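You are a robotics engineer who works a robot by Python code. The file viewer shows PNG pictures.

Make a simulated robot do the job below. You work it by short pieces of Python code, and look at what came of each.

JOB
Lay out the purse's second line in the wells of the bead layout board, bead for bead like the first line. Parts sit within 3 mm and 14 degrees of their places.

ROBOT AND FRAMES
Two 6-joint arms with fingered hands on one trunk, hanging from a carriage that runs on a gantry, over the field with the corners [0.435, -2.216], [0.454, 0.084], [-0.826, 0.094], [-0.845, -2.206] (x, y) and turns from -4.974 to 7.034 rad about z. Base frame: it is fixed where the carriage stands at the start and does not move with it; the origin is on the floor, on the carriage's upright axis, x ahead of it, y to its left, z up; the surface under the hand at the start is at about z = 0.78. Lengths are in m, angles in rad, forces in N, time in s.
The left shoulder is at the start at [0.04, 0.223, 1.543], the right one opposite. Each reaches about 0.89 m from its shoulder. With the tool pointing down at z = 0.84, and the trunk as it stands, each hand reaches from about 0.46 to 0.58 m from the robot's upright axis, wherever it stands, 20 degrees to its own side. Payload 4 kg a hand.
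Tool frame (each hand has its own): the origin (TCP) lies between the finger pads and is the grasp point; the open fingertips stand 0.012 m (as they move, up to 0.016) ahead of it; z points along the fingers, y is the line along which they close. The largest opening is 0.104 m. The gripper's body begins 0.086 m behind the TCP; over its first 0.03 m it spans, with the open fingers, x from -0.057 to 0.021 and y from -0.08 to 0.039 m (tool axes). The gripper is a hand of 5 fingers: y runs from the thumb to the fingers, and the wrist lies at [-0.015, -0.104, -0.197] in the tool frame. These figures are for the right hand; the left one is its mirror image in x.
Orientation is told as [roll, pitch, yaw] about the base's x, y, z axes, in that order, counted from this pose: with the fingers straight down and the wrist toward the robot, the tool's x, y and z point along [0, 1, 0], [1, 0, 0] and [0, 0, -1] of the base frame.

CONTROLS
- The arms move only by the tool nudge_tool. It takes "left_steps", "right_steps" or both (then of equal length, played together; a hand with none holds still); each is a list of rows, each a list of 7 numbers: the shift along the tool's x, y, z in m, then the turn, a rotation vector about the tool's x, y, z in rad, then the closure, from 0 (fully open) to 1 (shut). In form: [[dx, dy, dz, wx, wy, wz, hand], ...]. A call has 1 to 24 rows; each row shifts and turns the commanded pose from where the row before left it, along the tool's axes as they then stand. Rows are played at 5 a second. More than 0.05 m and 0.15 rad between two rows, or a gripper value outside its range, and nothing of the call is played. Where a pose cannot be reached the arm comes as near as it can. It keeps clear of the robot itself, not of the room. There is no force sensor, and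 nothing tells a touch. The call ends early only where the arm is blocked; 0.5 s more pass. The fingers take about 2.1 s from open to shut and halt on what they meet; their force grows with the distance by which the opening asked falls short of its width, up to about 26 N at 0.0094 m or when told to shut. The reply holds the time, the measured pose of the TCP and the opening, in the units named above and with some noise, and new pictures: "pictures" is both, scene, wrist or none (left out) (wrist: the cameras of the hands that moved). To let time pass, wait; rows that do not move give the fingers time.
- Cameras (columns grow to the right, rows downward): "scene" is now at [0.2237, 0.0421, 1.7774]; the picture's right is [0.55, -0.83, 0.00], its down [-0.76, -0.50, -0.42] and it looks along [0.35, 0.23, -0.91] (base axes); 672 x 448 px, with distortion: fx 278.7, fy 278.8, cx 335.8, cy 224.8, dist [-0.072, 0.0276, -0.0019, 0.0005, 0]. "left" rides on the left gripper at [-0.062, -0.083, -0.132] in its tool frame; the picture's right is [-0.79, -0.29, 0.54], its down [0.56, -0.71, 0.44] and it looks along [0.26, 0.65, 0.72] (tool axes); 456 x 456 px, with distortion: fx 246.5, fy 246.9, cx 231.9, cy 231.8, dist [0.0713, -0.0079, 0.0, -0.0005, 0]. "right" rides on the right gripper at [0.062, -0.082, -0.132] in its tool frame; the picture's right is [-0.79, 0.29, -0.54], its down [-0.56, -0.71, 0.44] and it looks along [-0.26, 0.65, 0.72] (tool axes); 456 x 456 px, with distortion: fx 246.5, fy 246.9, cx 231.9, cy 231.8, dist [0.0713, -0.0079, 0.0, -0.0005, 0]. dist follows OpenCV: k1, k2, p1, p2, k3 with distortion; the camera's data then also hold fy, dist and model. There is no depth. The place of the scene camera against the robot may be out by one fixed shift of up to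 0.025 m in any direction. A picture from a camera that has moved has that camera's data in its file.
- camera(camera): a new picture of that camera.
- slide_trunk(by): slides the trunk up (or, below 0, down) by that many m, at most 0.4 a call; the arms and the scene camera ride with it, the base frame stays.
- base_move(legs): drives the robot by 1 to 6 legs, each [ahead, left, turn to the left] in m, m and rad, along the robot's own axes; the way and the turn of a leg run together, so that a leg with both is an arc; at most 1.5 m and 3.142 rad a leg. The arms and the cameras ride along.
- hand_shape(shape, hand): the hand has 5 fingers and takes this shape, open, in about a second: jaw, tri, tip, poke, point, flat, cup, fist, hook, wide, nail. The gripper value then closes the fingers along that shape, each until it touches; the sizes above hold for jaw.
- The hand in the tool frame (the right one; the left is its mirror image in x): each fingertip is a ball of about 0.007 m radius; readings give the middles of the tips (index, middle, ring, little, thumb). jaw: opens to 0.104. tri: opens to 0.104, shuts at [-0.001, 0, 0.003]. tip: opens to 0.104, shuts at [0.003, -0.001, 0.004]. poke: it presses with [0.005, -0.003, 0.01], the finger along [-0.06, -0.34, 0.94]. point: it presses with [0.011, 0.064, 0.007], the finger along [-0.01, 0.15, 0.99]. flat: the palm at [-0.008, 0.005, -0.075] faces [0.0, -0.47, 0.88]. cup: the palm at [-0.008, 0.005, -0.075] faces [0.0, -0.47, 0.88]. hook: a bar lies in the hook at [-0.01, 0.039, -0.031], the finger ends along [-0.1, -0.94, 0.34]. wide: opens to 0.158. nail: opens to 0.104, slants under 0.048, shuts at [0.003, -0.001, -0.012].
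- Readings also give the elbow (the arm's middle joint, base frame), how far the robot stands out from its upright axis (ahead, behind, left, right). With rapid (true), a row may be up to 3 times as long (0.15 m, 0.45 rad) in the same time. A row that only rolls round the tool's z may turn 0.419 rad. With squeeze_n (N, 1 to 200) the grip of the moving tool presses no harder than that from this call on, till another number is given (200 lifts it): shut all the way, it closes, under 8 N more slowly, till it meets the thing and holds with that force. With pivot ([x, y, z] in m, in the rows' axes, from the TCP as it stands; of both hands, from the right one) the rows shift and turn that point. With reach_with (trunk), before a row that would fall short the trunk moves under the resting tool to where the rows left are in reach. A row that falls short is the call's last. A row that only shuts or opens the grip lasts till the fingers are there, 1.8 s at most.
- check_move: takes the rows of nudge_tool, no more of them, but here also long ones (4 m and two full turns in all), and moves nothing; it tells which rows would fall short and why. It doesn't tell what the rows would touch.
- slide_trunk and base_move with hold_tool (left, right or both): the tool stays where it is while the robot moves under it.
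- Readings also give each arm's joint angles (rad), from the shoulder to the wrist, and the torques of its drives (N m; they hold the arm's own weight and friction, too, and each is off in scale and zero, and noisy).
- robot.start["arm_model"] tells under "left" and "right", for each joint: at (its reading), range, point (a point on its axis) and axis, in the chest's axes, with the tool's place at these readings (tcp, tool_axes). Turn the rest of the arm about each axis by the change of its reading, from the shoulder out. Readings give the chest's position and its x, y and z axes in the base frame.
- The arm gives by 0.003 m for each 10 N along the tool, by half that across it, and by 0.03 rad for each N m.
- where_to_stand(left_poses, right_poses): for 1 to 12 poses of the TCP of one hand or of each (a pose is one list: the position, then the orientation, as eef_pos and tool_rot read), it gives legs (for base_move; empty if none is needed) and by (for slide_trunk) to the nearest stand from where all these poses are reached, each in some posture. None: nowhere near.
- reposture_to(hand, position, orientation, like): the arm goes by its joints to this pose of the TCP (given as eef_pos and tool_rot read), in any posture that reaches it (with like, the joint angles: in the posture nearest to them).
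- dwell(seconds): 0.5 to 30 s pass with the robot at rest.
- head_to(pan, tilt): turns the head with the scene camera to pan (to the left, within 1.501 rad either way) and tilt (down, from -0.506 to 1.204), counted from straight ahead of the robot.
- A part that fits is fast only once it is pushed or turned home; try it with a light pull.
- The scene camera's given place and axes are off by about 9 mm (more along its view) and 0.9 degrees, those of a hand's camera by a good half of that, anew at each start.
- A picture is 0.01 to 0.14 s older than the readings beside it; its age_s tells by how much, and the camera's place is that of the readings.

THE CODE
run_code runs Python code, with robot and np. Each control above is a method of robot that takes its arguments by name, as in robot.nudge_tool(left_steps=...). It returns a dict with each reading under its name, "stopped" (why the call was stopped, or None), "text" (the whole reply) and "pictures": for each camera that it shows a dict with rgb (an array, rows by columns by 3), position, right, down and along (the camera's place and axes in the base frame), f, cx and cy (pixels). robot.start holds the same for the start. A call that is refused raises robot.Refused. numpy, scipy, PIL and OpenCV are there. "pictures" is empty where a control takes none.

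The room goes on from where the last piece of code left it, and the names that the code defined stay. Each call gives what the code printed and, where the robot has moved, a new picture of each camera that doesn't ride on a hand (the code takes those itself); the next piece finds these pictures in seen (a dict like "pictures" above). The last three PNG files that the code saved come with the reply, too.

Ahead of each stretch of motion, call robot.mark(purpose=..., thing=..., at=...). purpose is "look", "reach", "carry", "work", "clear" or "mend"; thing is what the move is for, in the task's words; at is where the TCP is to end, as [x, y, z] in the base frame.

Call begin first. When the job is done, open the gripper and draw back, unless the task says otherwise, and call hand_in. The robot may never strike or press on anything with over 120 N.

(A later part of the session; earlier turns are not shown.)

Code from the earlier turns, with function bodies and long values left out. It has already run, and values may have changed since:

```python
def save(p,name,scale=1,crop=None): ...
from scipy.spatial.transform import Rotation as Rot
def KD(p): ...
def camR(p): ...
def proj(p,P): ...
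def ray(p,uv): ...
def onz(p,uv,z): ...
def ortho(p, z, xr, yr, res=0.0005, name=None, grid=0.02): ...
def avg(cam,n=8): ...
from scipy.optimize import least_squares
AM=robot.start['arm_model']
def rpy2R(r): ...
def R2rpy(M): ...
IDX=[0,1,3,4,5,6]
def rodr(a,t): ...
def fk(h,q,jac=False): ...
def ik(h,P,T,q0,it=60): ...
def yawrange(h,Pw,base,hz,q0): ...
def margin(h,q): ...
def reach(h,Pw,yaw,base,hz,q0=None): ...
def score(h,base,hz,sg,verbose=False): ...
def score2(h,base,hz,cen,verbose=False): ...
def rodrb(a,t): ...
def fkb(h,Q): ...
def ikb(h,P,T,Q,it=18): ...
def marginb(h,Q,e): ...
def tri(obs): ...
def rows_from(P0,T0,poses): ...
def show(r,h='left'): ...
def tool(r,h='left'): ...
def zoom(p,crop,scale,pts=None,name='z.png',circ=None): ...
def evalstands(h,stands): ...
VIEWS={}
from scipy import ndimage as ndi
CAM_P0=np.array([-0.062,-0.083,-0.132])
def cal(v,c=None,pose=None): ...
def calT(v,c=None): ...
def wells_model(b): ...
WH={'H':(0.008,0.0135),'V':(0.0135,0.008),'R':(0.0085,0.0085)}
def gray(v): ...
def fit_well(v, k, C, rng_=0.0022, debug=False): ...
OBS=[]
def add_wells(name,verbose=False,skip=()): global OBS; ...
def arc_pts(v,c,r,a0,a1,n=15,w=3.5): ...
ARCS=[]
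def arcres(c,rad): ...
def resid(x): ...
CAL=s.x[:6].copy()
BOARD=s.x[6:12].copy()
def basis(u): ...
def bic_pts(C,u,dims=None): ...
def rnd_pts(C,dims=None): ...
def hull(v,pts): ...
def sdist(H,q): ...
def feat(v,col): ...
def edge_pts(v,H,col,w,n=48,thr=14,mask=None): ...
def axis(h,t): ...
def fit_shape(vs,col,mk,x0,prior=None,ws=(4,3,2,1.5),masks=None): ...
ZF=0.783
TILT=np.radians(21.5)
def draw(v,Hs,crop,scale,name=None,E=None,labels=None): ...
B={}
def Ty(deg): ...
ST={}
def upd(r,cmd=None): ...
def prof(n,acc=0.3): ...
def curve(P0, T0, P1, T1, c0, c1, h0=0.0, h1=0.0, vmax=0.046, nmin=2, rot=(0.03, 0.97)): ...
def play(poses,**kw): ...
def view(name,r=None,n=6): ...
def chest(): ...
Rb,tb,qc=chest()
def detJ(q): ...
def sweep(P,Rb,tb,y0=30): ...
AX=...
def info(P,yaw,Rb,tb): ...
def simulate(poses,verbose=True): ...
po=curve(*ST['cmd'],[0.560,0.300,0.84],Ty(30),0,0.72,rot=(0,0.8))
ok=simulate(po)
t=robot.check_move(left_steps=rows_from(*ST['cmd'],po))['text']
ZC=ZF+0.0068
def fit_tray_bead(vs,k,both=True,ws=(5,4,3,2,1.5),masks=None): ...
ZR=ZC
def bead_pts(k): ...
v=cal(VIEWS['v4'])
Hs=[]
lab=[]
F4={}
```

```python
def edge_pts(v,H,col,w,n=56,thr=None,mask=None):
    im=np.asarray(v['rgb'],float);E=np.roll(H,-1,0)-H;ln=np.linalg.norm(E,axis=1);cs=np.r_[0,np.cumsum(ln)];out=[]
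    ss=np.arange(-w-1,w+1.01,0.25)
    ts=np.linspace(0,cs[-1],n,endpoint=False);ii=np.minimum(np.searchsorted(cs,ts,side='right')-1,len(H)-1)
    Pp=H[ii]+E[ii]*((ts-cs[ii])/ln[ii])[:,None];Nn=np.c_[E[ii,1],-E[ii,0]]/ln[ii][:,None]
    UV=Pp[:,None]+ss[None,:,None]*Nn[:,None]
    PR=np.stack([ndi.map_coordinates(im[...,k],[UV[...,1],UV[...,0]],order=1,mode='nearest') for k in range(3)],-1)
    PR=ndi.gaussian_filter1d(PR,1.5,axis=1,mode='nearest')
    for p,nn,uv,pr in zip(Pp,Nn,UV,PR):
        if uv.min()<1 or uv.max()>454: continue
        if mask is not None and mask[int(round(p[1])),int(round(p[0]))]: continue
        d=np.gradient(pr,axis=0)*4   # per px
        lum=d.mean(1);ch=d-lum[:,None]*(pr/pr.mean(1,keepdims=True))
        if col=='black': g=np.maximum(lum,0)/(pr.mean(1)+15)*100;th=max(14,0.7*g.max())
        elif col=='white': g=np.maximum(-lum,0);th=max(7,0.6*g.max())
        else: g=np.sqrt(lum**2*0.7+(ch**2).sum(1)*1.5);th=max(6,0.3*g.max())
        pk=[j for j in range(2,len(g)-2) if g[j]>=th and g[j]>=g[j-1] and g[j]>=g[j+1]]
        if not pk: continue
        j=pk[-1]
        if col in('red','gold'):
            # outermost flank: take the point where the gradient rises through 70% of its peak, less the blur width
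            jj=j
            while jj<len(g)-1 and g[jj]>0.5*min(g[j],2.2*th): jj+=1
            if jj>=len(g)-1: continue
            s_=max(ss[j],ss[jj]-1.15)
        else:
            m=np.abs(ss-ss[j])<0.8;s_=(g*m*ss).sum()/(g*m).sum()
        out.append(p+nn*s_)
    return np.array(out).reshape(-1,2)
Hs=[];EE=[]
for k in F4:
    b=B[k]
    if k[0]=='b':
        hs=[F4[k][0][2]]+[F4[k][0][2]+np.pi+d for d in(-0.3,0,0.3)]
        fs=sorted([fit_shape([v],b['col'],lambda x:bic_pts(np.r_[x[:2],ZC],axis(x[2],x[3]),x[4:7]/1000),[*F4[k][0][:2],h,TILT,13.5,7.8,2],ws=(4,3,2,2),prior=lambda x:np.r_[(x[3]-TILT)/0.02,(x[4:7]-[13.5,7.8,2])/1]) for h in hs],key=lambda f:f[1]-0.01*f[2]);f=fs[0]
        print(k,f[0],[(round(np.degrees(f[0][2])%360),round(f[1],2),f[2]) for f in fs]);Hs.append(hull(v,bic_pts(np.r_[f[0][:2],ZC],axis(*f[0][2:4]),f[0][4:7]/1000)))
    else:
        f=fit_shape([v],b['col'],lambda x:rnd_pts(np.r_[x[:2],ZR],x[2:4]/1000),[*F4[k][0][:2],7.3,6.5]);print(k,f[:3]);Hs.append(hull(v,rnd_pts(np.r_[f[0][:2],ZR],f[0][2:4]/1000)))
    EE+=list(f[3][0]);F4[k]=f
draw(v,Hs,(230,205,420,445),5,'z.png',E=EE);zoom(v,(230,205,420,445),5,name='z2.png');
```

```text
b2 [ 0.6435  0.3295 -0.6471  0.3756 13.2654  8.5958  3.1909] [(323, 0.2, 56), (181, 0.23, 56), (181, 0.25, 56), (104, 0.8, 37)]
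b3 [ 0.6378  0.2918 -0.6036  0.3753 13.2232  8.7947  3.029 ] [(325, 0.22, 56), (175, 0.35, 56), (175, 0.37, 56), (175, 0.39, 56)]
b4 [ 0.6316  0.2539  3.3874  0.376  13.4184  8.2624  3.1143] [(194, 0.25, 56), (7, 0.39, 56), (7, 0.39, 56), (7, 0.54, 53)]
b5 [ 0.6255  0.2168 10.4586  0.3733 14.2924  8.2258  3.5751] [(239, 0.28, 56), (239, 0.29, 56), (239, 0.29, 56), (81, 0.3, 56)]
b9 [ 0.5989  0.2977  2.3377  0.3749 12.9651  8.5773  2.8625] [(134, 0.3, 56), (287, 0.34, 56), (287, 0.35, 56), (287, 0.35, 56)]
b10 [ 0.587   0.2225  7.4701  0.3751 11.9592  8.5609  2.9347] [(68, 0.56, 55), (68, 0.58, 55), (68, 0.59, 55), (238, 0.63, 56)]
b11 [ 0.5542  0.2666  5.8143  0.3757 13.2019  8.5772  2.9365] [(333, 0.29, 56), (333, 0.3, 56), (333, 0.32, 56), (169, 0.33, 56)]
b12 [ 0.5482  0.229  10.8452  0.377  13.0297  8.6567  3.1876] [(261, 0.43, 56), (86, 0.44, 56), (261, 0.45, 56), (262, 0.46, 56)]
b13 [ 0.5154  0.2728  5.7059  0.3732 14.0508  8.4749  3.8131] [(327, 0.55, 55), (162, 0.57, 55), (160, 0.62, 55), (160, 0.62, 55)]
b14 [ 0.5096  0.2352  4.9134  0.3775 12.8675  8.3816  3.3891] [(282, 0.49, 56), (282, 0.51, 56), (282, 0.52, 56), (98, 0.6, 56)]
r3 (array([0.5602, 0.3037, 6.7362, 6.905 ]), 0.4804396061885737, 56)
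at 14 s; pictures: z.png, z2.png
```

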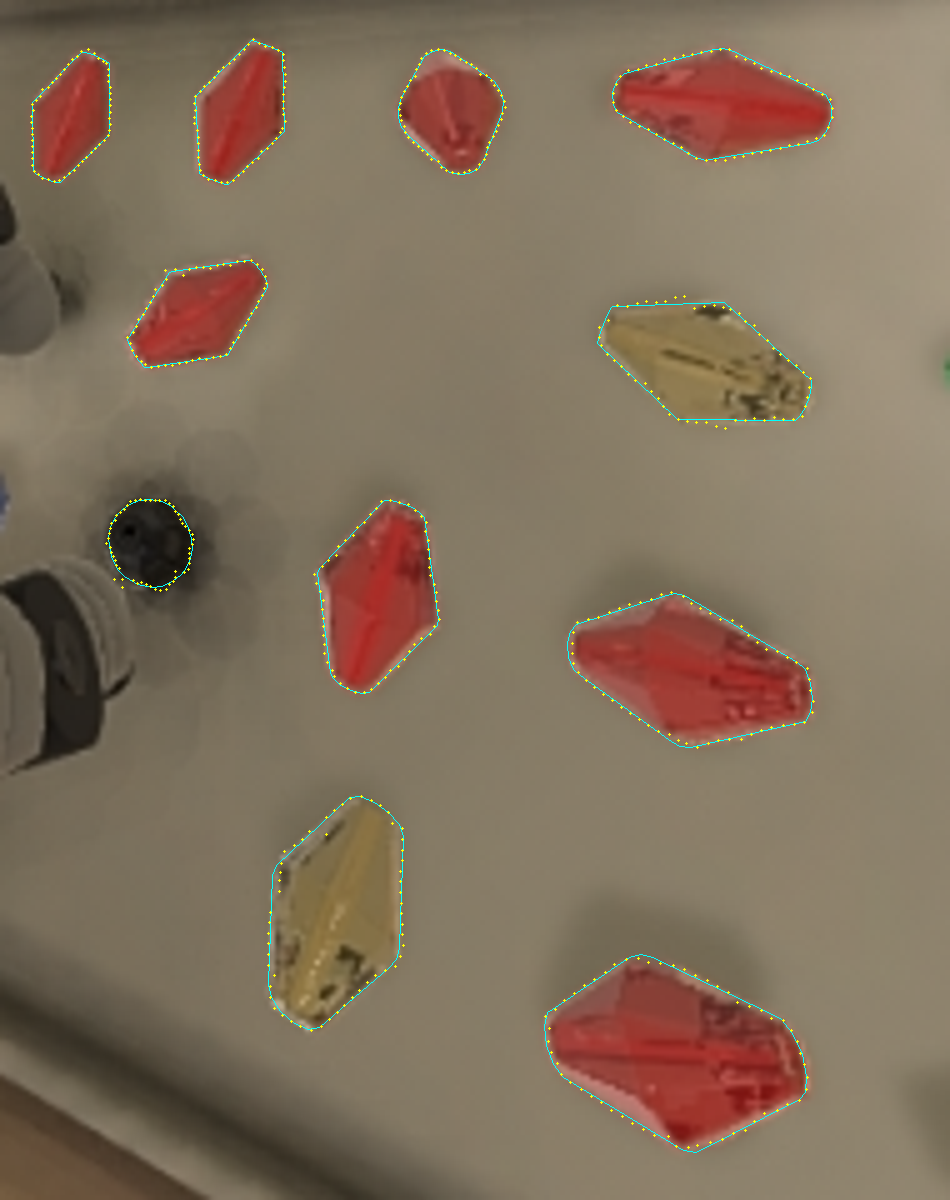

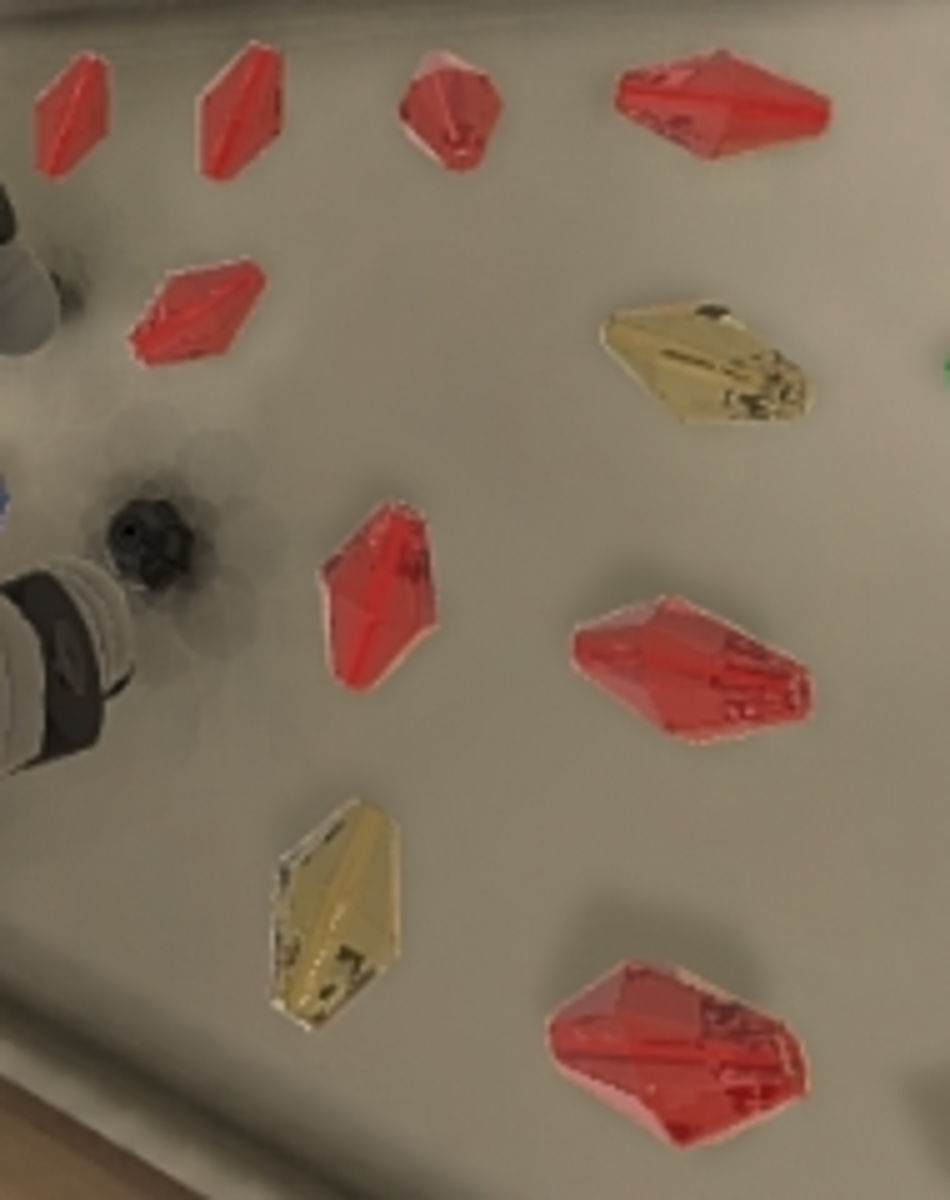

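```python
BL,BR,BT=0.0131,0.0084,0.003;RR,RH=0.0070,0.0068   # incl. ~0.5 px outline bias
BOBS=[]
def add_bead_obs(name,keys,ws=(5,4,3,2,2)):
    global BOBS
    v=cal(VIEWS[name]);BOBS=[o for o in BOBS if not(o[0]==name and o[1] in keys)]
    for k in keys:
        f=fit_tray_bead([v],k,ws=ws)[0];C=np.r_[f[0][:2],ZC if k[0]=='b' else ZR]
        if f[2]>40: BOBS.append((name,k,proj(v,C)[0],0.3 if B[k]['col'] in('red','white') else 0.6))
        else: print('skip',name,k,f[1:3])
add_bead_obs('v0',[k for k in B if k not in('b15','b16','r4')],ws=(2,2,1.5))
old={k:B[k]['xy'].copy() for k in B}
for k in F4: B[k]['xy']=F4[k][0][:2].copy()
add_bead_obs('v4',list(F4),ws=(3,2,2))
ARCS=[a for a in ARCS if a[0]!='v3']
ARCS[0]=(ARCS[0][0],ARCS[0][1],ARCS[0][2][2:])
pts=arc_pts(VIEWS['v4'],(232,265.5),10,-10,150);ARCS.append(('v4',0,pts));zoom(VIEWS['v4'],(205,240,275,350),8,pts,'z.png')
def bundle(verbose=True,warc=0.0012):
    global CAL,BOARD,ZC,ZR
    keys=sorted(set(o[1] for o in BOBS));names=sorted(set(o[0] for o in OBS)|set(o[0] for o in BOBS))
    def resid(x):
        c=x[:6];W=wells_model(x[6:12]);out=[];vs={}
        for i,n in enumerate(names):
            P,T=tool(VIEWS[n]['rd']);d=x[16+2*len(keys)+6*i:][:6]
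            vs[n]=cal(VIEWS[n],c,(P+d[:3],Rot.from_rotvec(d[3:]).as_matrix()@T))
        for n in names:
            oo=[o for o in OBS if o[0]==n]
            if oo: out+=list(((proj(vs[n],[W[o[1]] for o in oo])-[o[2] for o in oo])/0.2).ravel())
            oo=[o for o in BOBS if o[0]==n]
            if oo: out+=list(((proj(vs[n],[[*x[16+2*keys.index(o[1]):][:2],x[14] if o[1][0]=='b' else x[15]] for o in oo])-[o[2] for o in oo])/np.array([o[3] for o in oo])[:,None]).ravel())
        rad=[x[12]]*4+[x[13]]
        for a in arcres(c,rad): out+=list(a/warc)
        out+=list(c[:3]/0.008)+list(c[3:]/0.012)+[(x[12]-0.007)/0.001,(x[13]-0.008)/0.001,(x[14]-x[15]-0.0003)/0.0007]
        out+=list((x[16+2*len(keys):].reshape(-1,6)/([0.0003]*3+[0.001]*3)).ravel())
        return np.array(out)
    x0=np.r_[CAL,BOARD,0.007,0.0075,ZC,ZR,np.concatenate([B[k]['xy'] for k in keys]),np.zeros(6*len(names))]
    s=least_squares(resid,x0,x_scale=0.001,loss='soft_l1',f_scale=2,max_nfev=15);x=s.x
    sd=np.sqrt(np.diag(np.linalg.inv(s.jac.T@s.jac)))
    CAL=x[:6].copy();BOARD=x[6:12].copy();ZC,ZR=x[14:16]
    for i,k in enumerate(keys): B[k]['xy']=x[16+2*i:][:2].copy()
    if verbose:
        print('CAL',CAL,sd[:6]);print('BOARD',BOARD,sd[6:12]);print('rad,ZC,ZR',x[12:16],sd[12:16],'rms',s.fun.std())
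        print('pose corr (mm,mrad)',dict(zip(names,(x[16+2*len(keys):].reshape(-1,6)*1000).round(1).tolist())))
        print('arcs',[round(float(a.mean()*1000),2) for a in arcres(CAL,[x[12]]*4+[x[13]])])
bundle()
```

```text
CAL [-0.0035  0.0061  0.0015 -0.0058  0.0028  0.0064] [0.0008 0.0011 0.0012 0.0021 0.0025 0.0049]
BOARD [ 0.4777 -0.0419  0.7894 -0.0044  0.0572  0.0164] [0.0012 0.0007 0.0019 0.005  0.0003 0.0001]
rad,ZC,ZR [0.0073 0.0076 0.7917 0.7913] [0.0003 0.0004 0.0012 0.0013] rms 0.3479251215634998
pose corr (mm,mrad) {'v0': [0.1, 0.1, 0.0, 0.1, -0.2, 0.3], 'v2': [-0.1, 0.1, -0.0, 0.4, 0.3, -0.8], 'v3': [0.1, -0.1, 0.0, -0.2, -0.1, 0.8], 'v4': [-0.1, -0.1, -0.0, -0.0, 0.1, -0.1]}
arcs [-0.49, -0.04, 0.7, -0.22, -0.01, -0.07]
at 14 s; pictures: z.png
```

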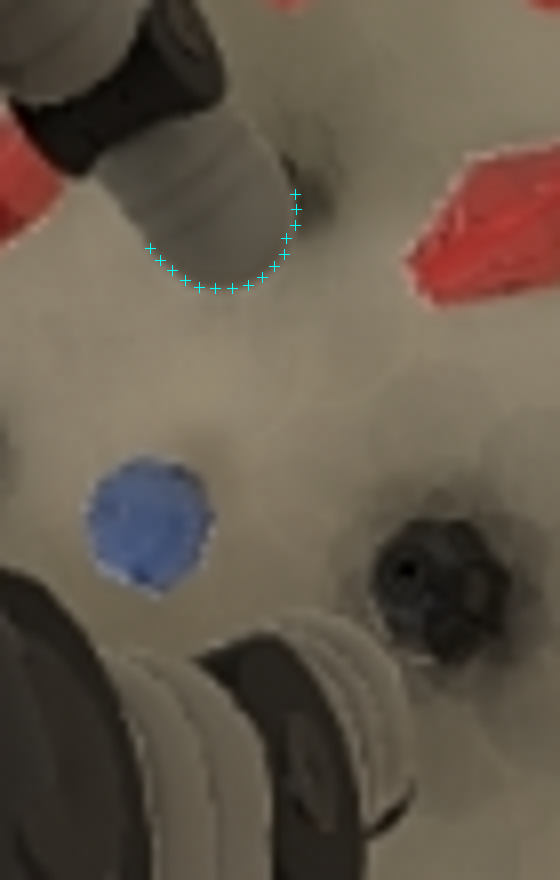

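```python
MID=np.array([-0.0034,-0.0010,0.0035])   # middle between the tip balls, tool frame
def rebase(): ST['cmd']=(ST['P'].copy(),ST['T'].copy())
def tipsdraw(v,extra=(),name='z.png',crop=(190,235,310,365),scale=7):
    rd=v['rd'];P,T=tool(rd);tp=P+np.array(rd['left_fingertips'])[[0,4]]@T.T
    return draw(v,[hull(v,rnd_pts(t,(0.0074,0.0074))) for t in tp]+list(extra),crop,scale,name)
print(B['r3'])
rebase();T=ST['T']
tgt=np.r_[B['r3']['xy'],0.8035]-T@MID
r=play(curve(*ST['cmd'],tgt,T,0.72,0.76,vmax=0.016))
v=view('v5');print(r['left_fingertips']);tipsdraw(v,[hull(v,bead_pts('r3'))]);save(v,'l.png',2)
```

```text
{'col': 'black', 'xy': array([0.5605, 0.304 ])}
t 15.1 stop None pos [0.5592 0.3075 0.8067] yaw 29.8 err mm [-0.4  0.  -0.3] mrad [ 0. -0.  0.] w 0.0241
[[-0.0073, 0.0193, 0.0041], [0.0099, -0.0042, -0.0465], [0.0263, -0.0067, -0.0545], [0.0423, -0.0101, -0.0625], [-0.0001, -0.0204, 0.0037]]
at 15 s; pictures: scene, z.png, l.png
```

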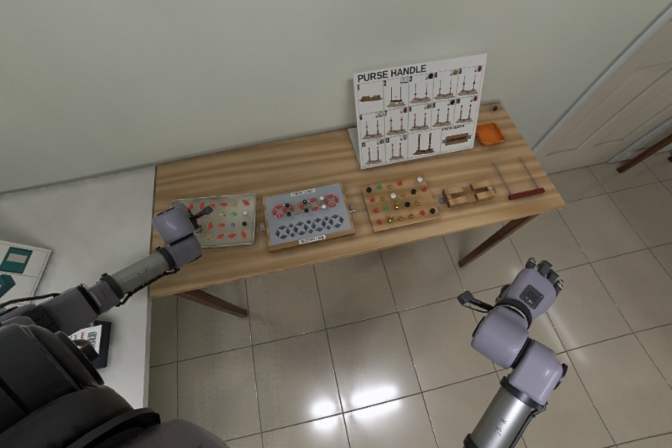

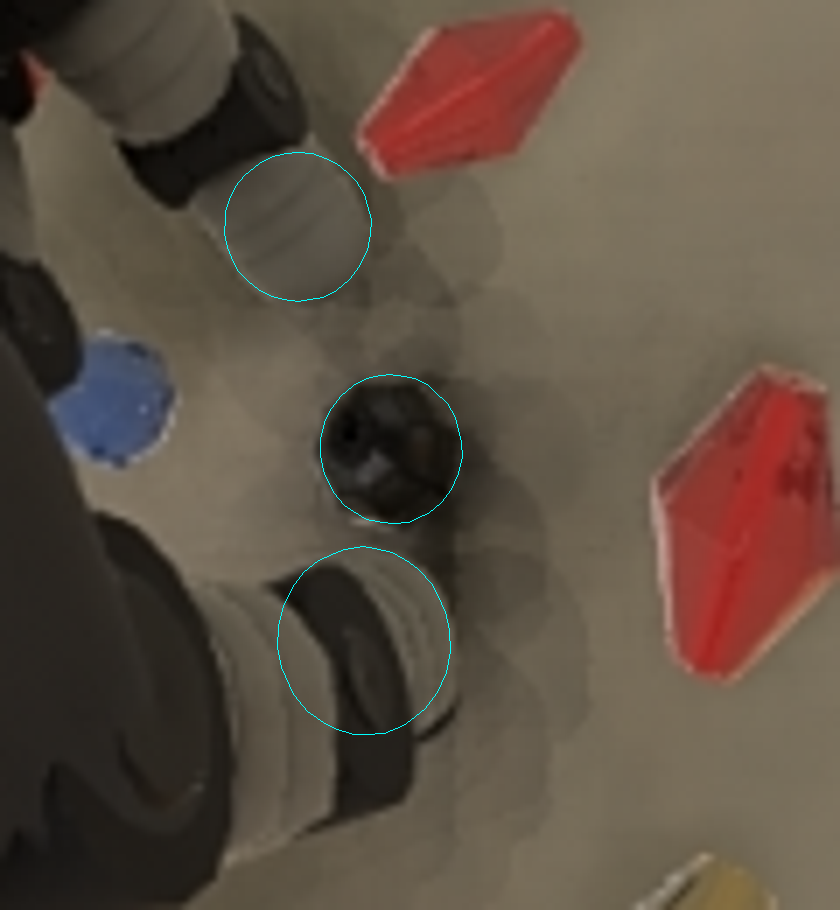

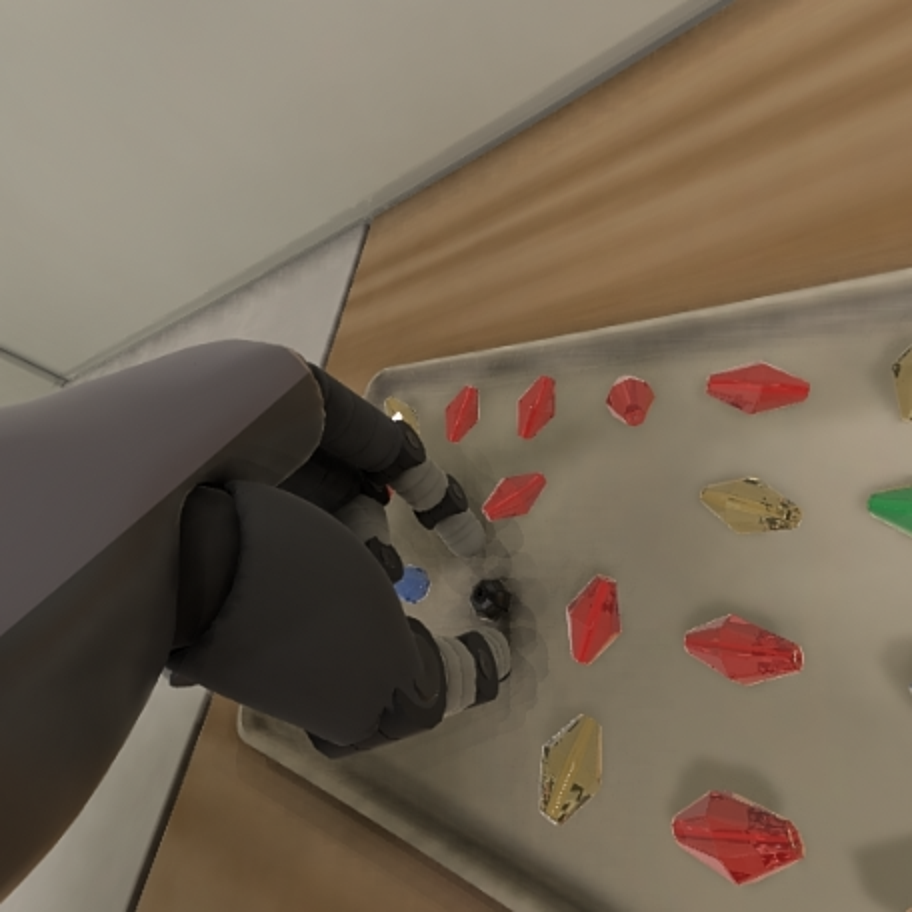

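```python
add_bead_obs('v5',list(F4),ws=(3,2,2));bundle()
rebase();T=ST['T']
tgt=np.r_[B['r3']['xy'],ZR+0.0018]-T@MID;print(tgt)
po=curve(*ST['cmd'],tgt,T,0.76,0.76,vmax=0.006)
r=play(po+[(tgt,T,1.0)],squeeze_n=3)
v=view('v6');print(r['left_fingertips'],r['left_joint torques']);tipsdraw(v,[hull(v,bead_pts('r3'))])
```

```text
CAL [-0.0038  0.0059  0.0012 -0.0054  0.0037  0.0062] [0.0008 0.0011 0.0012 0.0019 0.0023 0.0049]
BOARD [ 0.4774 -0.0416  0.7896 -0.0044  0.0572  0.0164] [0.0012 0.0007 0.0019 0.005  0.0003 0.0001]
rad,ZC,ZR [0.0073 0.0076 0.7918 0.7913] [0.0003 0.0004 0.0011 0.0013] rms 0.35548393796849154
pose corr (mm,mrad) {'v0': [0.0, 0.1, 0.0, 0.1, -0.1, 0.3], 'v2': [-0.1, 0.1, -0.0, 0.3, 0.4, -0.8], 'v3': [0.1, -0.1, 0.0, -0.3, -0.1, 0.8], 'v4': [-0.3, 0.2, -0.1, 0.1, 0.2, -0.0], 'v5': [0.2, -0.3, 0.1, -0.1, -0.1, -0.1]}
arcs [-0.49, -0.04, 0.69, -0.23, -0.03, -0.03]
[0.5593 0.3075 0.7966]
t 16.5 stop None pos [0.5584 0.3072 0.7973] yaw 29.8 err mm [-0.9 -0.3  0.7] mrad [0. 0. 0.] w 0.0107
[[-0.0061, 0.0123, 0.0048], [0.0099, -0.0042, -0.0465], [0.0263, -0.0067, -0.0545], [0.0423, -0.0101, -0.0625], [-0.0005, -0.0134, 0.0034]] [-0.22, 12.05, -0.03, 2.85, -1.03, -0.17, 0.15]
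at 17 s; pictures: scene, z.png
```

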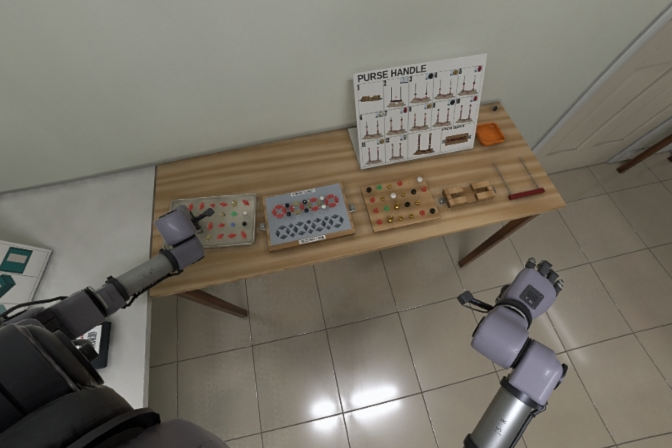

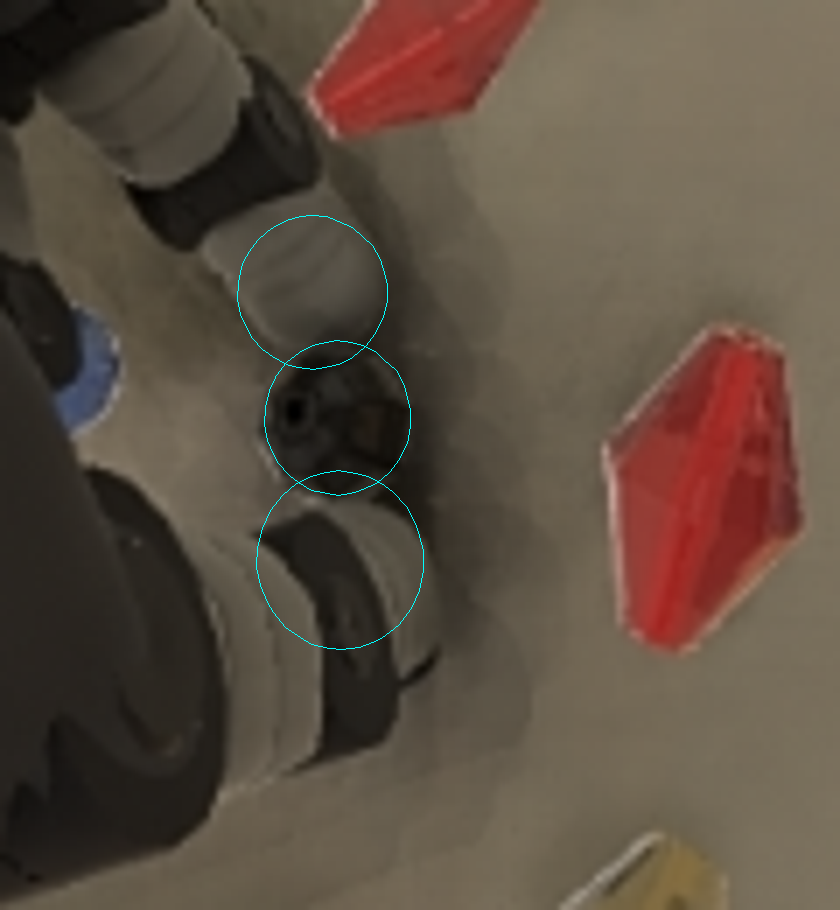

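```python
W=wells_model(BOARD)
robot.mark(purpose='carry',thing='black bead to its well in the second line',at=[*W['R0f'][:2],0.803])
P,T=ST['cmd']
r=play([(P+[0,0,d],T,1.0) for d in(0.003,0.009,0.016)])
v=view('v7');print(r['left_fingertips'])
P,T=tool(r);HB=np.array(r['left_fingertips'])[[0,4]].mean(0)+[0,0,0.002]
tipsdraw(v,[hull(v,rnd_pts(P+T@HB))]);
```

```text
t 17.8 stop None pos [0.5582 0.3075 0.8123] yaw 29.8 err mm [-1.1  0.  -0.3] mrad [0. 0. 0.] w 0.0086
[[-0.0063, 0.01, 0.0037], [0.01, -0.0039, -0.0521], [0.0267, -0.0057, -0.0611], [0.0418, -0.0086, -0.0669], [0.0009, -0.0127, 0.0037]]
at 18 s; pictures: scene, z.png
```

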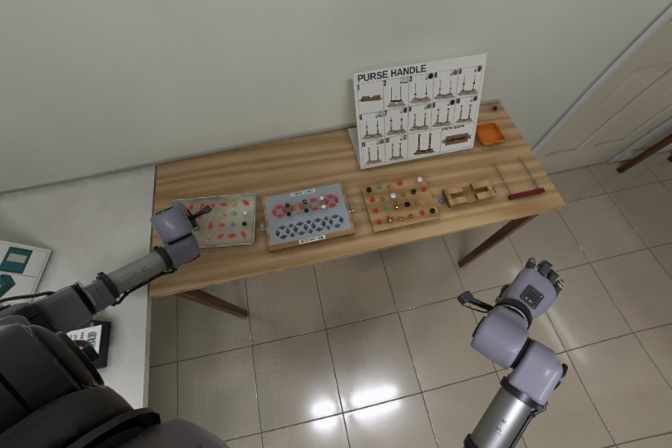

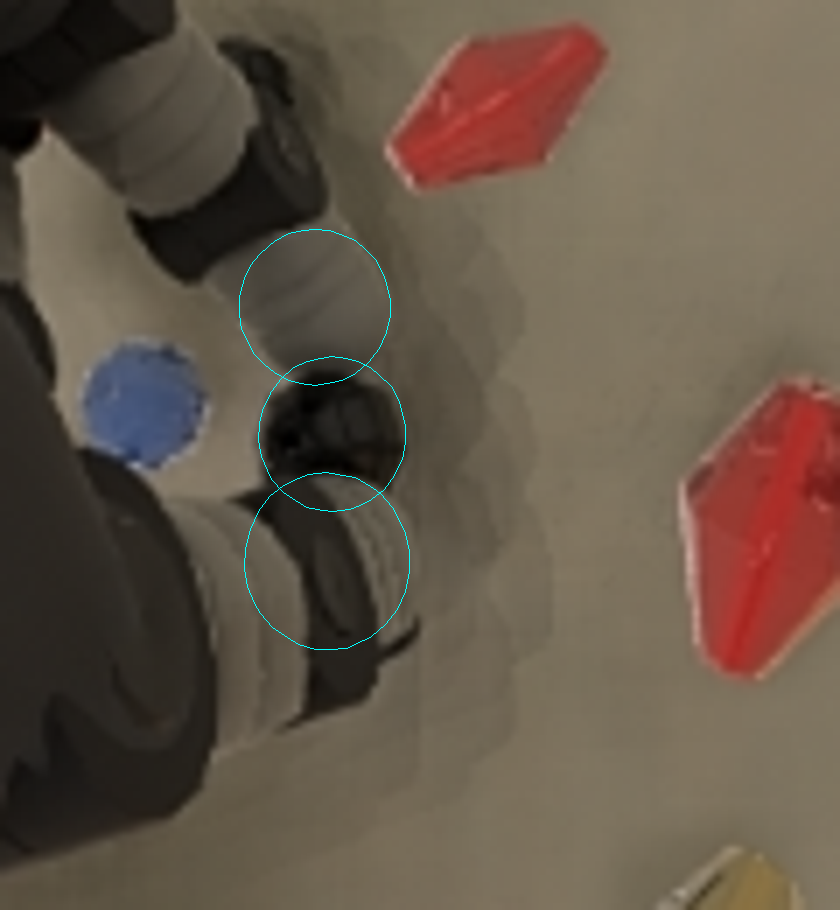

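```python
T=Ty(29.8)
tgt=np.r_[W['R0f'][:2],0.810]-T@HB
po=curve(*ST['cmd'],tgt,T,1,1,h0=0.015,h1=0.02);assert simulate(po)
r=play(po);v=view('v8');print(r['left_fingertips'])
P,T=tool(r)
def wellpoly(v,k,W=None):
    W=wells_model(BOARD) if W is None else W;hx,hy=WH[k[0]];return proj(v,W[k]+np.array([[hx,0,0],[0,hy,0],[-hx,0,0],[0,-hy,0]]))
tipsdraw(v,[hull(v,rnd_pts(P+T@HB))]+[wellpoly(v,k) for k in W]);save(v,'l.png',2)
```

```text
sim n 9 err 0.0000 maxdq 0.14 lim/det [ 0.42 18.03] True
t 20.6 stop None pos [0.4944 0.0174 0.8155] yaw 29.8 err mm [ 0.5 -1.1 -0.2] mrad [ 0. -2. -0.] w 0.0087
[[-0.0063, 0.01, 0.0037], [0.01, -0.0039, -0.0521], [0.0267, -0.0057, -0.0611], [0.0418, -0.0086, -0.0669], [0.0009, -0.0127, 0.0037]]
at 21 s; pictures: scene, z.png, l.png
```

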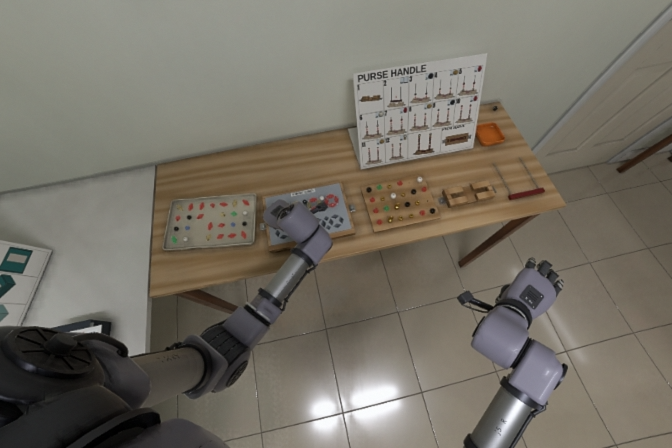

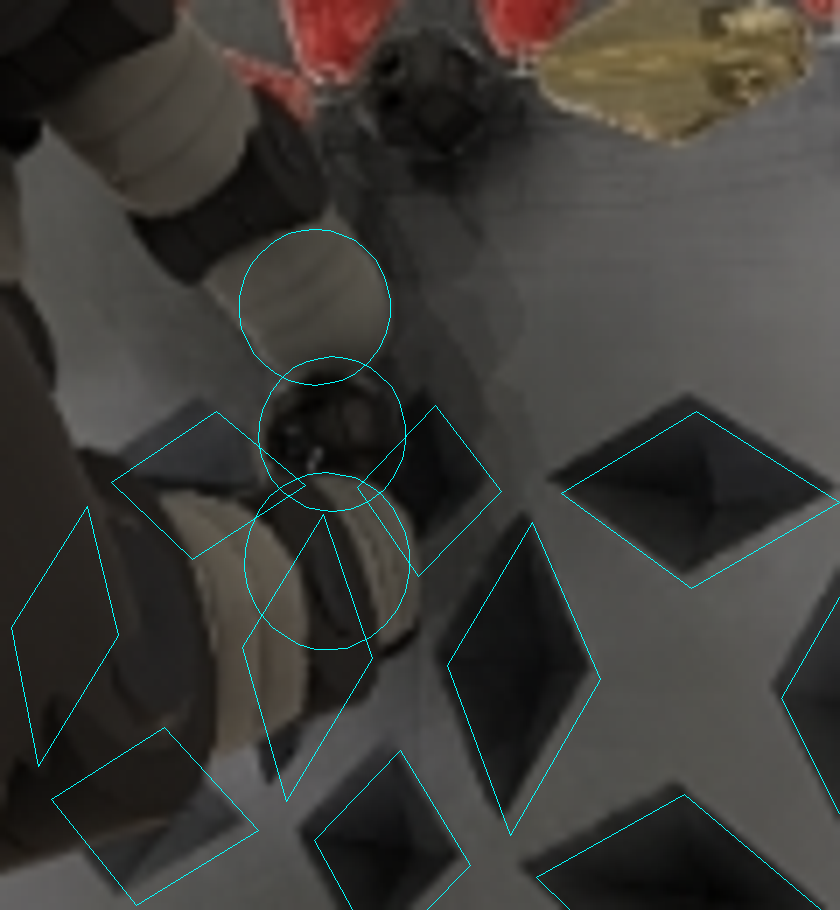

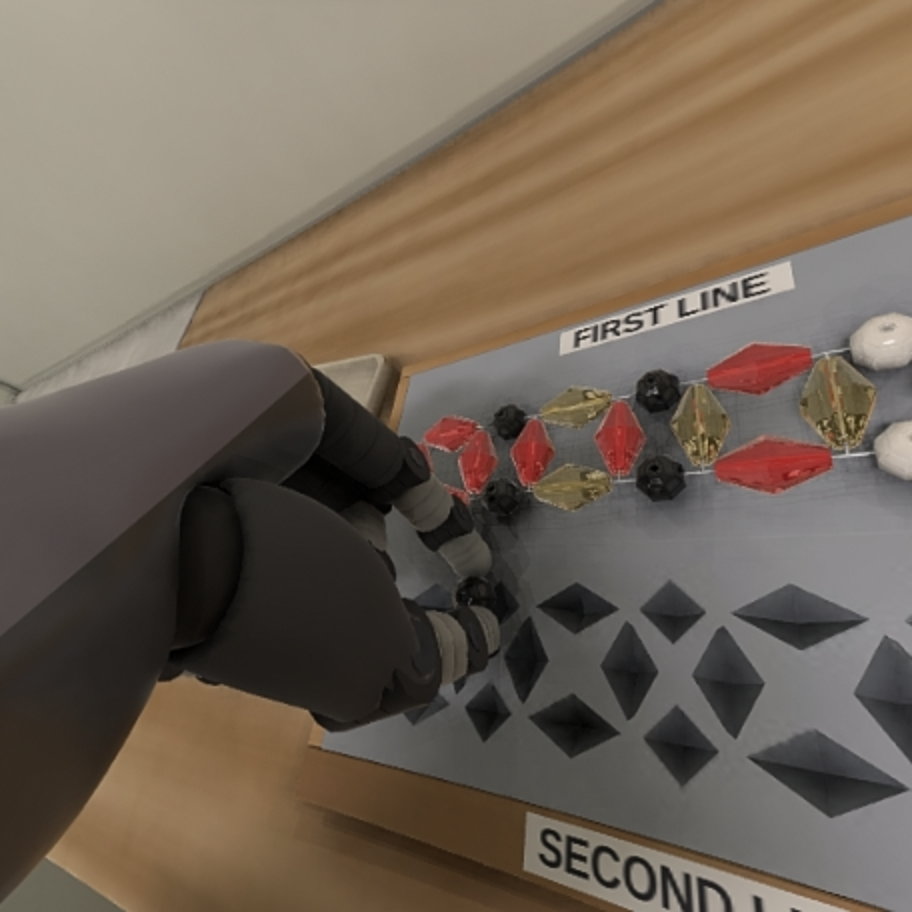

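```python
print(add_wells('v8',True,skip=('H0f','H0n','V0l','V0r','R0f')));bundle()
print(add_wells('v8',skip=('H0f','H0n','V0l','V0r','R0f')));bundle()
W=wells_model(BOARD);v=cal(VIEWS['v8']);P,T=tool(v['rd'])
# first-line round bead heights over the board
for col,yy in(('black',-0.0416),('white',-0.0988)):
  for xx in(0.5335,0.5665):
    vs=[cal(VIEWS[n]) for n in('v2','v3','v8')]
    f=fit_shape(vs,col,lambda x:rnd_pts(x[:3],x[3:5]/1000),[xx,yy,0.796,7,6.8],ws=(3,2,2));print(col,f[0],f[1:3],'over board',f[0][2]-BOARD[2])
tipsdraw(v,[hull(v,rnd_pts(P+T@HB))]+[wellpoly(v,k) for k in W]);
v=dict(v);v['rgb']=np.clip(255*(v['rgb']/140)**0.7,0,255);zoom(v,(200,250,290,350),9,name='z2.png');
```

```text
v8 R0n [0.65 1.7 ] [9.1  9.1  0.07] 40 True
v8 H1f [1.42 0.93] [ 8.41 14.19  0.07] 39 True
v8 H1n [0.58 1.  ] [ 8.4  14.17  0.05] 45 True
v8 V1l [1.02 1.41] [14.16  8.39  0.09] 18 True
v8 V1r [0.95 0.54] [14.2   8.41  0.04] 42 True
v8 R1f [1.35 0.18] [9.2  9.2  0.04] 48 True
v8 R1n [0.44 0.22] [9.18 9.18 0.04] 49 True
v8 H2f [ 1.25 -0.61] [ 8.44 14.25  0.06] 49 True
v8 H2n [ 0.44 -0.51] [ 8.43 14.22  0.1 ] 48 True
v8 V2l [ 0.89 -0.13] [14.23  8.43  0.06] 49 True
10
CAL [-0.0027  0.0074  0.003  -0.0054  0.0038  0.0068] [0.0005 0.0006 0.0005 0.0018 0.0017 0.0034]
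BOARD [ 0.4783 -0.0413  0.794  -0.0055  0.0562  0.0161] [0.0004 0.0004 0.0008 0.0035 0.0002 0.0001]
rad,ZC,ZR [0.0073 0.0078 0.7907 0.7903] [0.0003 0.0004 0.0009 0.0011] rms 0.4829614486937483
pose corr (mm,mrad) {'v0': [-0.1, 0.2, -0.1, 0.6, 0.4, 0.3], 'v2': [-0.1, 0.0, -0.2, 0.3, 0.3, -1.3], 'v3': [0.2, -0.1, 1.5, -0.7, 0.0, 0.3], 'v4': [-0.2, 0.2, -0.1, 0.1, 0.2, -0.0], 'v5': [0.3, -0.4, 0.2, -0.1, -0.2, -0.1], 'v8': [-0.1, 0.1, -0.4, 0.0, -0.0, 0.9]}
arcs [-0.54, -0.02, 0.74, -0.18, 0.14, -0.25]
10
CAL [-0.0027  0.0074  0.003  -0.0054  0.0038  0.0068] [0.0005 0.0006 0.0005 0.0018 0.0017 0.0034]
BOARD [ 0.4783 -0.0413  0.794  -0.0055  0.0562  0.0161] [0.0004 0.0004 0.0008 0.0034 0.0002 0.0001]
rad,ZC,ZR [0.0073 0.0078 0.7907 0.7903] [0.0003 0.0004 0.0009 0.0011] rms 0.48292489667876604
pose corr (mm,mrad) {'v0': [-0.1, 0.2, -0.1, 0.6, 0.4, 0.3], 'v2': [-0.1, 0.0, -0.2, 0.3, 0.3, -1.3], 'v3': [0.2, -0.1, 1.5, -0.7, 0.0, 0.3], 'v4': [-0.2, 0.2, -0.1, 0.1, 0.2, -0.0], 'v5': [0.3, -0.4, 0.2, -0.1, -0.2, -0.1], 'v8': [-0.1, 0.1, -0.4, 0.0, -0.0, 0.9]}
arcs [-0.54, -0.02, 0.74, -0.18, 0.14, -0.25]
black [ 0.5328 -0.0416  0.8001  6.6086  7.6838] (0.6233321685980238, 168) over board 0.0061725014501908815
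black [ 0.5653 -0.0417  0.7993  6.5908  8.4025] (0.7258368906909226, 168) over board 0.005336714078472915
white [ 0.5326 -0.0978  0.8     6.9111  6.9672] (0.6241323006784153, 136) over board 0.006031436788568767
white [ 0.564  -0.0978  0.8017  6.7249  7.2053] (0.6477717351292342, 152) over board 0.007730669365852982
at 21 s; pictures: z.png, z2.png
```

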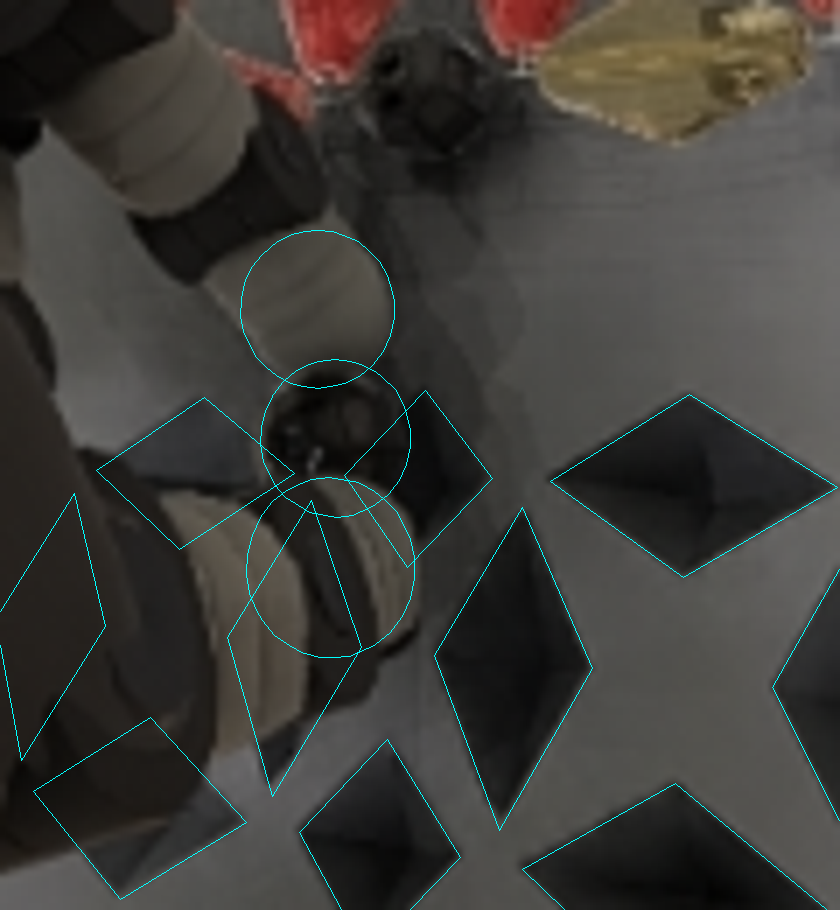

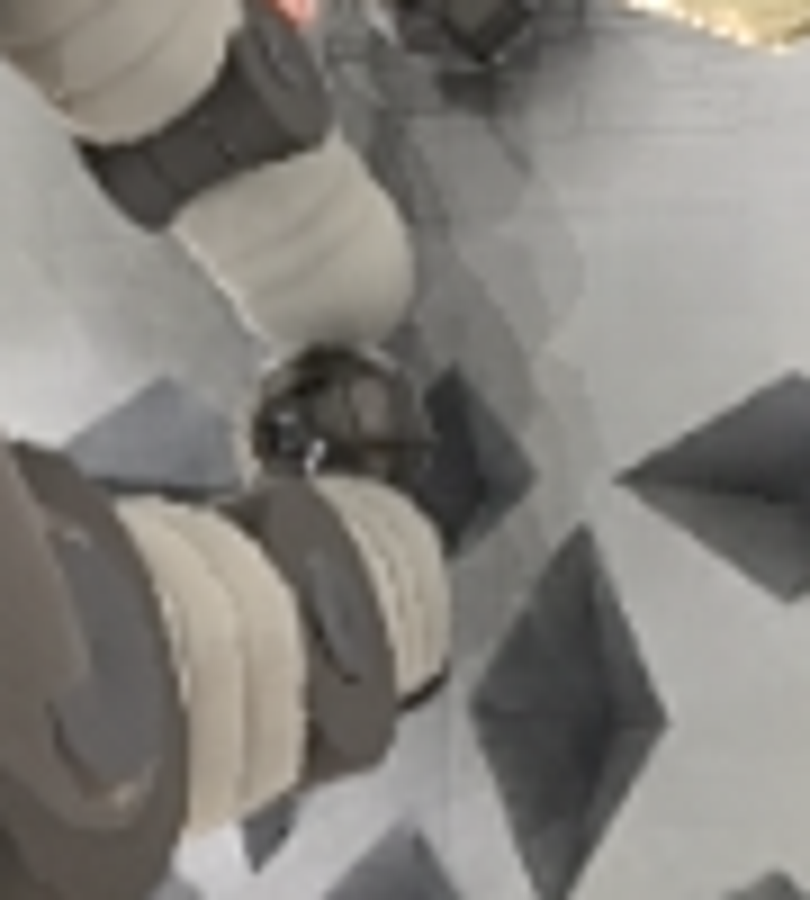

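```python
v=cal(VIEWS['v8']);P,T=tool(v['rd']);vt=calT(VIEWS['v8'])
for px in[(244,329),(249.5,324)]:
    d=ray(vt,px)[0];print([(vt['position']+d*(x-vt['position'][0])/d[0]).round(4) for x in(-0.005,0.001,0.005)])
rebase()
tgt=np.r_[W['R0f'][:2],0]-T@HB;tgt[2]=BOARD[2]+0.0135;print(tgt,P)
r=play(curve(*ST['cmd'],tgt,T,1,1,vmax=0.004))
v=view('v9');P,T=tool(r);print('bead-well mm',(P+T@HB-W['R0f'])*1000)
tipsdraw(v,[hull(v,rnd_pts(P+T@HB))]+[wellpoly(v,k) for k in W]);
```

```text
[array([-0.005 , -0.0256, -0.0049]), array([ 0.001 , -0.0206,  0.0076]), array([ 0.005 , -0.0172,  0.0159])]
[array([-0.005 , -0.021 ,  0.0043]), array([ 0.001 , -0.0156,  0.0177]), array([ 0.005 , -0.0119,  0.0266])]
[0.4945 0.0179 0.8075] [0.4944 0.0174 0.8155]
t 21.4 stop None pos [0.4943 0.0207 0.8084] yaw 29.8 err mm [-0.2  2.8  0.9] mrad [ 0. -0.  0.] w 0.0087
bead-well mm [-0.2217  2.8092  8.7279]
at 21 s; pictures: scene, z.png
```

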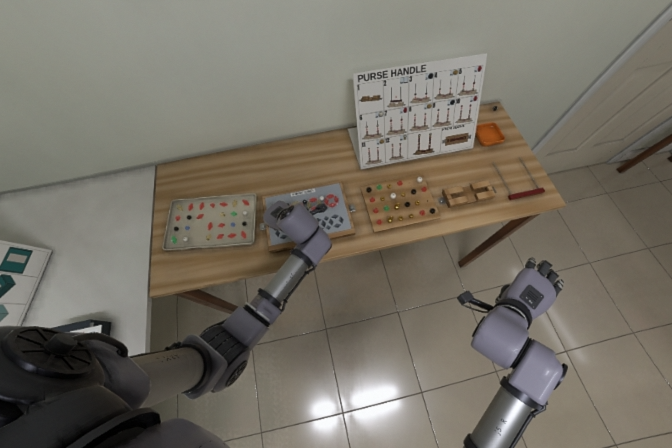

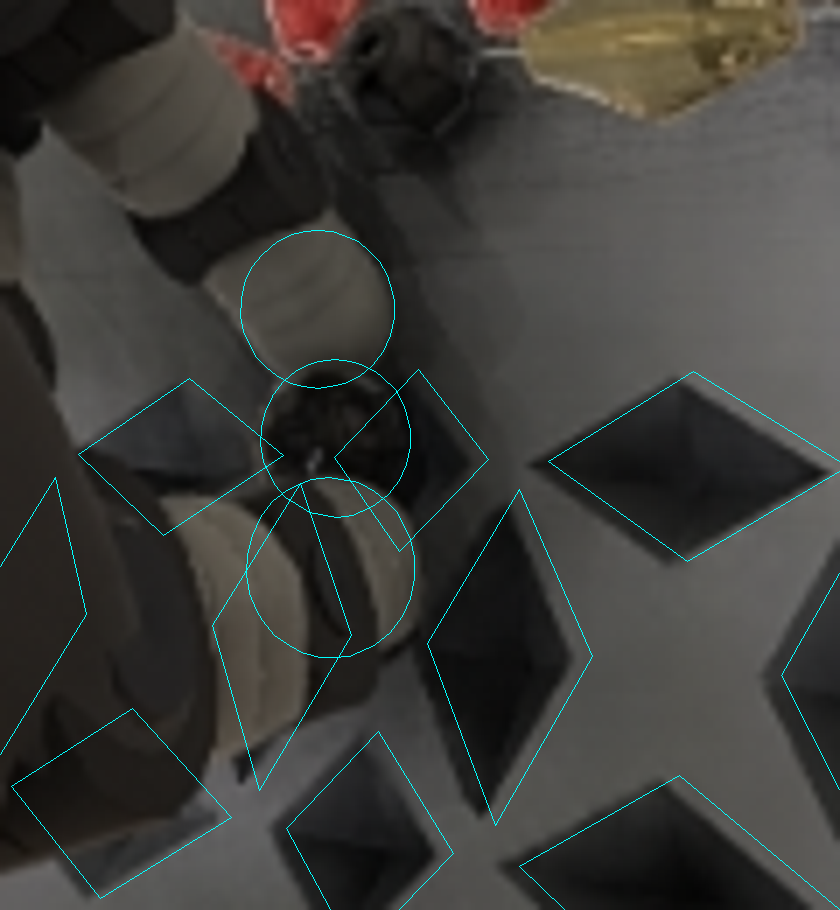

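```python
WH={'H':(0.008,0.0135),'V':(0.0135,0.008),'R':(0.0087,0.0087)}
def locate(name,skip=(),verbose=True):
    raw=VIEWS[name];P0,T0=tool(raw['rd']);W=wells_model(BOARD);d=np.zeros(6)
    pose=lambda d:(P0+d[:3],Rot.from_rotvec(d[3:]).as_matrix()@T0)
    for it in range(2):
        v=cal(raw,None,pose(d));ob=[]
        for k,C in W.items():
            if k in skip: continue
            f=fit_well(v,k,C,rng_=0.003 if it==0 else 0.0018)
            if f is not None and f[3]<0.00022 and f[4]>10 and abs(f[1]/WH[k[0]][0]-1)<0.07: ob.append((k,proj(v,f[0])[0]))
        if not ob: print('no wells');return None
        def f(d): return np.r_[((proj(cal(raw,None,pose(d)),[W[k] for k,_ in ob])-[u for _,u in ob])/0.2).ravel(),d/([0.002,0.002,0.001]+[0.001]*3)]
        s_=least_squares(f,d,x_scale=0.001,loss='soft_l1');d=s_.x
    if verbose: print(name,'wells',len(ob),'true-read mm/mrad',(d*1000).round(1),'res',s_.fun[:-6].std().round(2))
    return pose(d)
for n in('v2','v3','v8','v9'):
    p=locate(n);raw=VIEWS[n];P,T=tool(raw['rd']);print('  picture pose - read',((raw['position']-T@CAM_P0-P)*1000).round(1),'chest',raw['rd']['chest position'],'q',raw['rd']['left_joint angles'])
    q=np.array(raw['rd']['left_joint angles']);print('  true - Rb fk',p[0]-Rb@fk('left',q)[0])
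print('bead-well mm',(p[0]+p[1]@HB-W['R0f'])*1000,'true-cmd',(p[0]-ST['cmd'][0])*1000)
```

```text
v2 wells 22 true-read mm/mrad [-0.2  0.1 -0.4  0.1  0.  -1.3] res 0.25
  picture pose - read [ 1.1  0.2 -0.8] chest [-0.0691, 0.0698, 1.5423] q [-0.086, 0.38, 0.0, 1.773, 0.328, -1.03, 0.087]
  true - Rb fk [-0.07    0.0716  1.5447]
v3 wells 21 true-read mm/mrad [ 0.2 -0.2  1.7 -0.2  0.1  0.3] res 0.21
  picture pose - read [ 0.6 -0.6  0.8] chest [-0.0704, 0.071, 1.4222] q [-0.086, 0.38, 0.0, 1.773, 0.328, -1.03, 0.087]
  true - Rb fk [-0.0696  0.0715  1.4253]
v8 wells 10 true-read mm/mrad [-0.1  0.1 -0.5 -0.1 -0.   1. ] res 0.28
  picture pose - read [-1.3  2.6 -0.3] chest [-0.0699, 0.0717, 1.3632] q [0.012, 0.019, 0.0, 1.511, -0.62, -1.398, 1.417]
  true - Rb fk [-0.0693  0.0705  1.364 ]
v9 wells 8 true-read mm/mrad [ 0.4 -1.8  0.2 -0.1  0.   0.8] res 0.3
  picture pose - read [-0.7 -2.4 -0.3] chest [-0.0698, 0.0716, 1.3633] q [0.01, 0.019, 0.0, 1.491, -0.623, -1.377, 1.431]
  true - Rb fk [-0.0688  0.0716  1.3642]
bead-well mm [0.2006 0.9911 8.9238] true-cmd [0.1983 0.9913 1.1236]
at 21 s; pictures: none, as the robot has not moved
```

```python
ST['cmd']=(p[0].copy(),ST['cmd'][1])
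P,T=ST['cmd']
robot.mark(purpose='clear',thing='black bead in its well',at=list(P+[0,0,0.015]))
r=play([(P,T,0.79),(P+[0,0,0.004],T,0.79),(P+[0,0,0.015],T,0.79)])
v=view('v10');p=locate('v10');v=cal(VIEWS['v10'],None,p);print('true-cmd',(p[0]-ST['cmd'][0])*1000)
def bright(v,g=0.7,top=170):
    v=dict(v);v['rgb']=np.clip(255*(np.asarray(v['rgb'],float)/top)**g,0,255);return v
draw(bright(v),[hull(v,rnd_pts(W['R0f']+[0,0,0.0035]))]+[wellpoly(v,k) for k in W],(200,240,300,350),8,'z.png');
```

```text
t 23.4 stop None pos [0.4947 0.0201 0.8227] yaw 29.8 err mm [-0.   1.2 -0.9] mrad [-0.  1. -0.] w 0.0224
v10 wells 11 true-read mm/mrad [-0.7 -1.2 -1.1 -0.2  0.   1. ] res 0.32
true-cmd [-0.7435  0.0331 -1.9519]
at 23 s; pictures: scene, z.png
```

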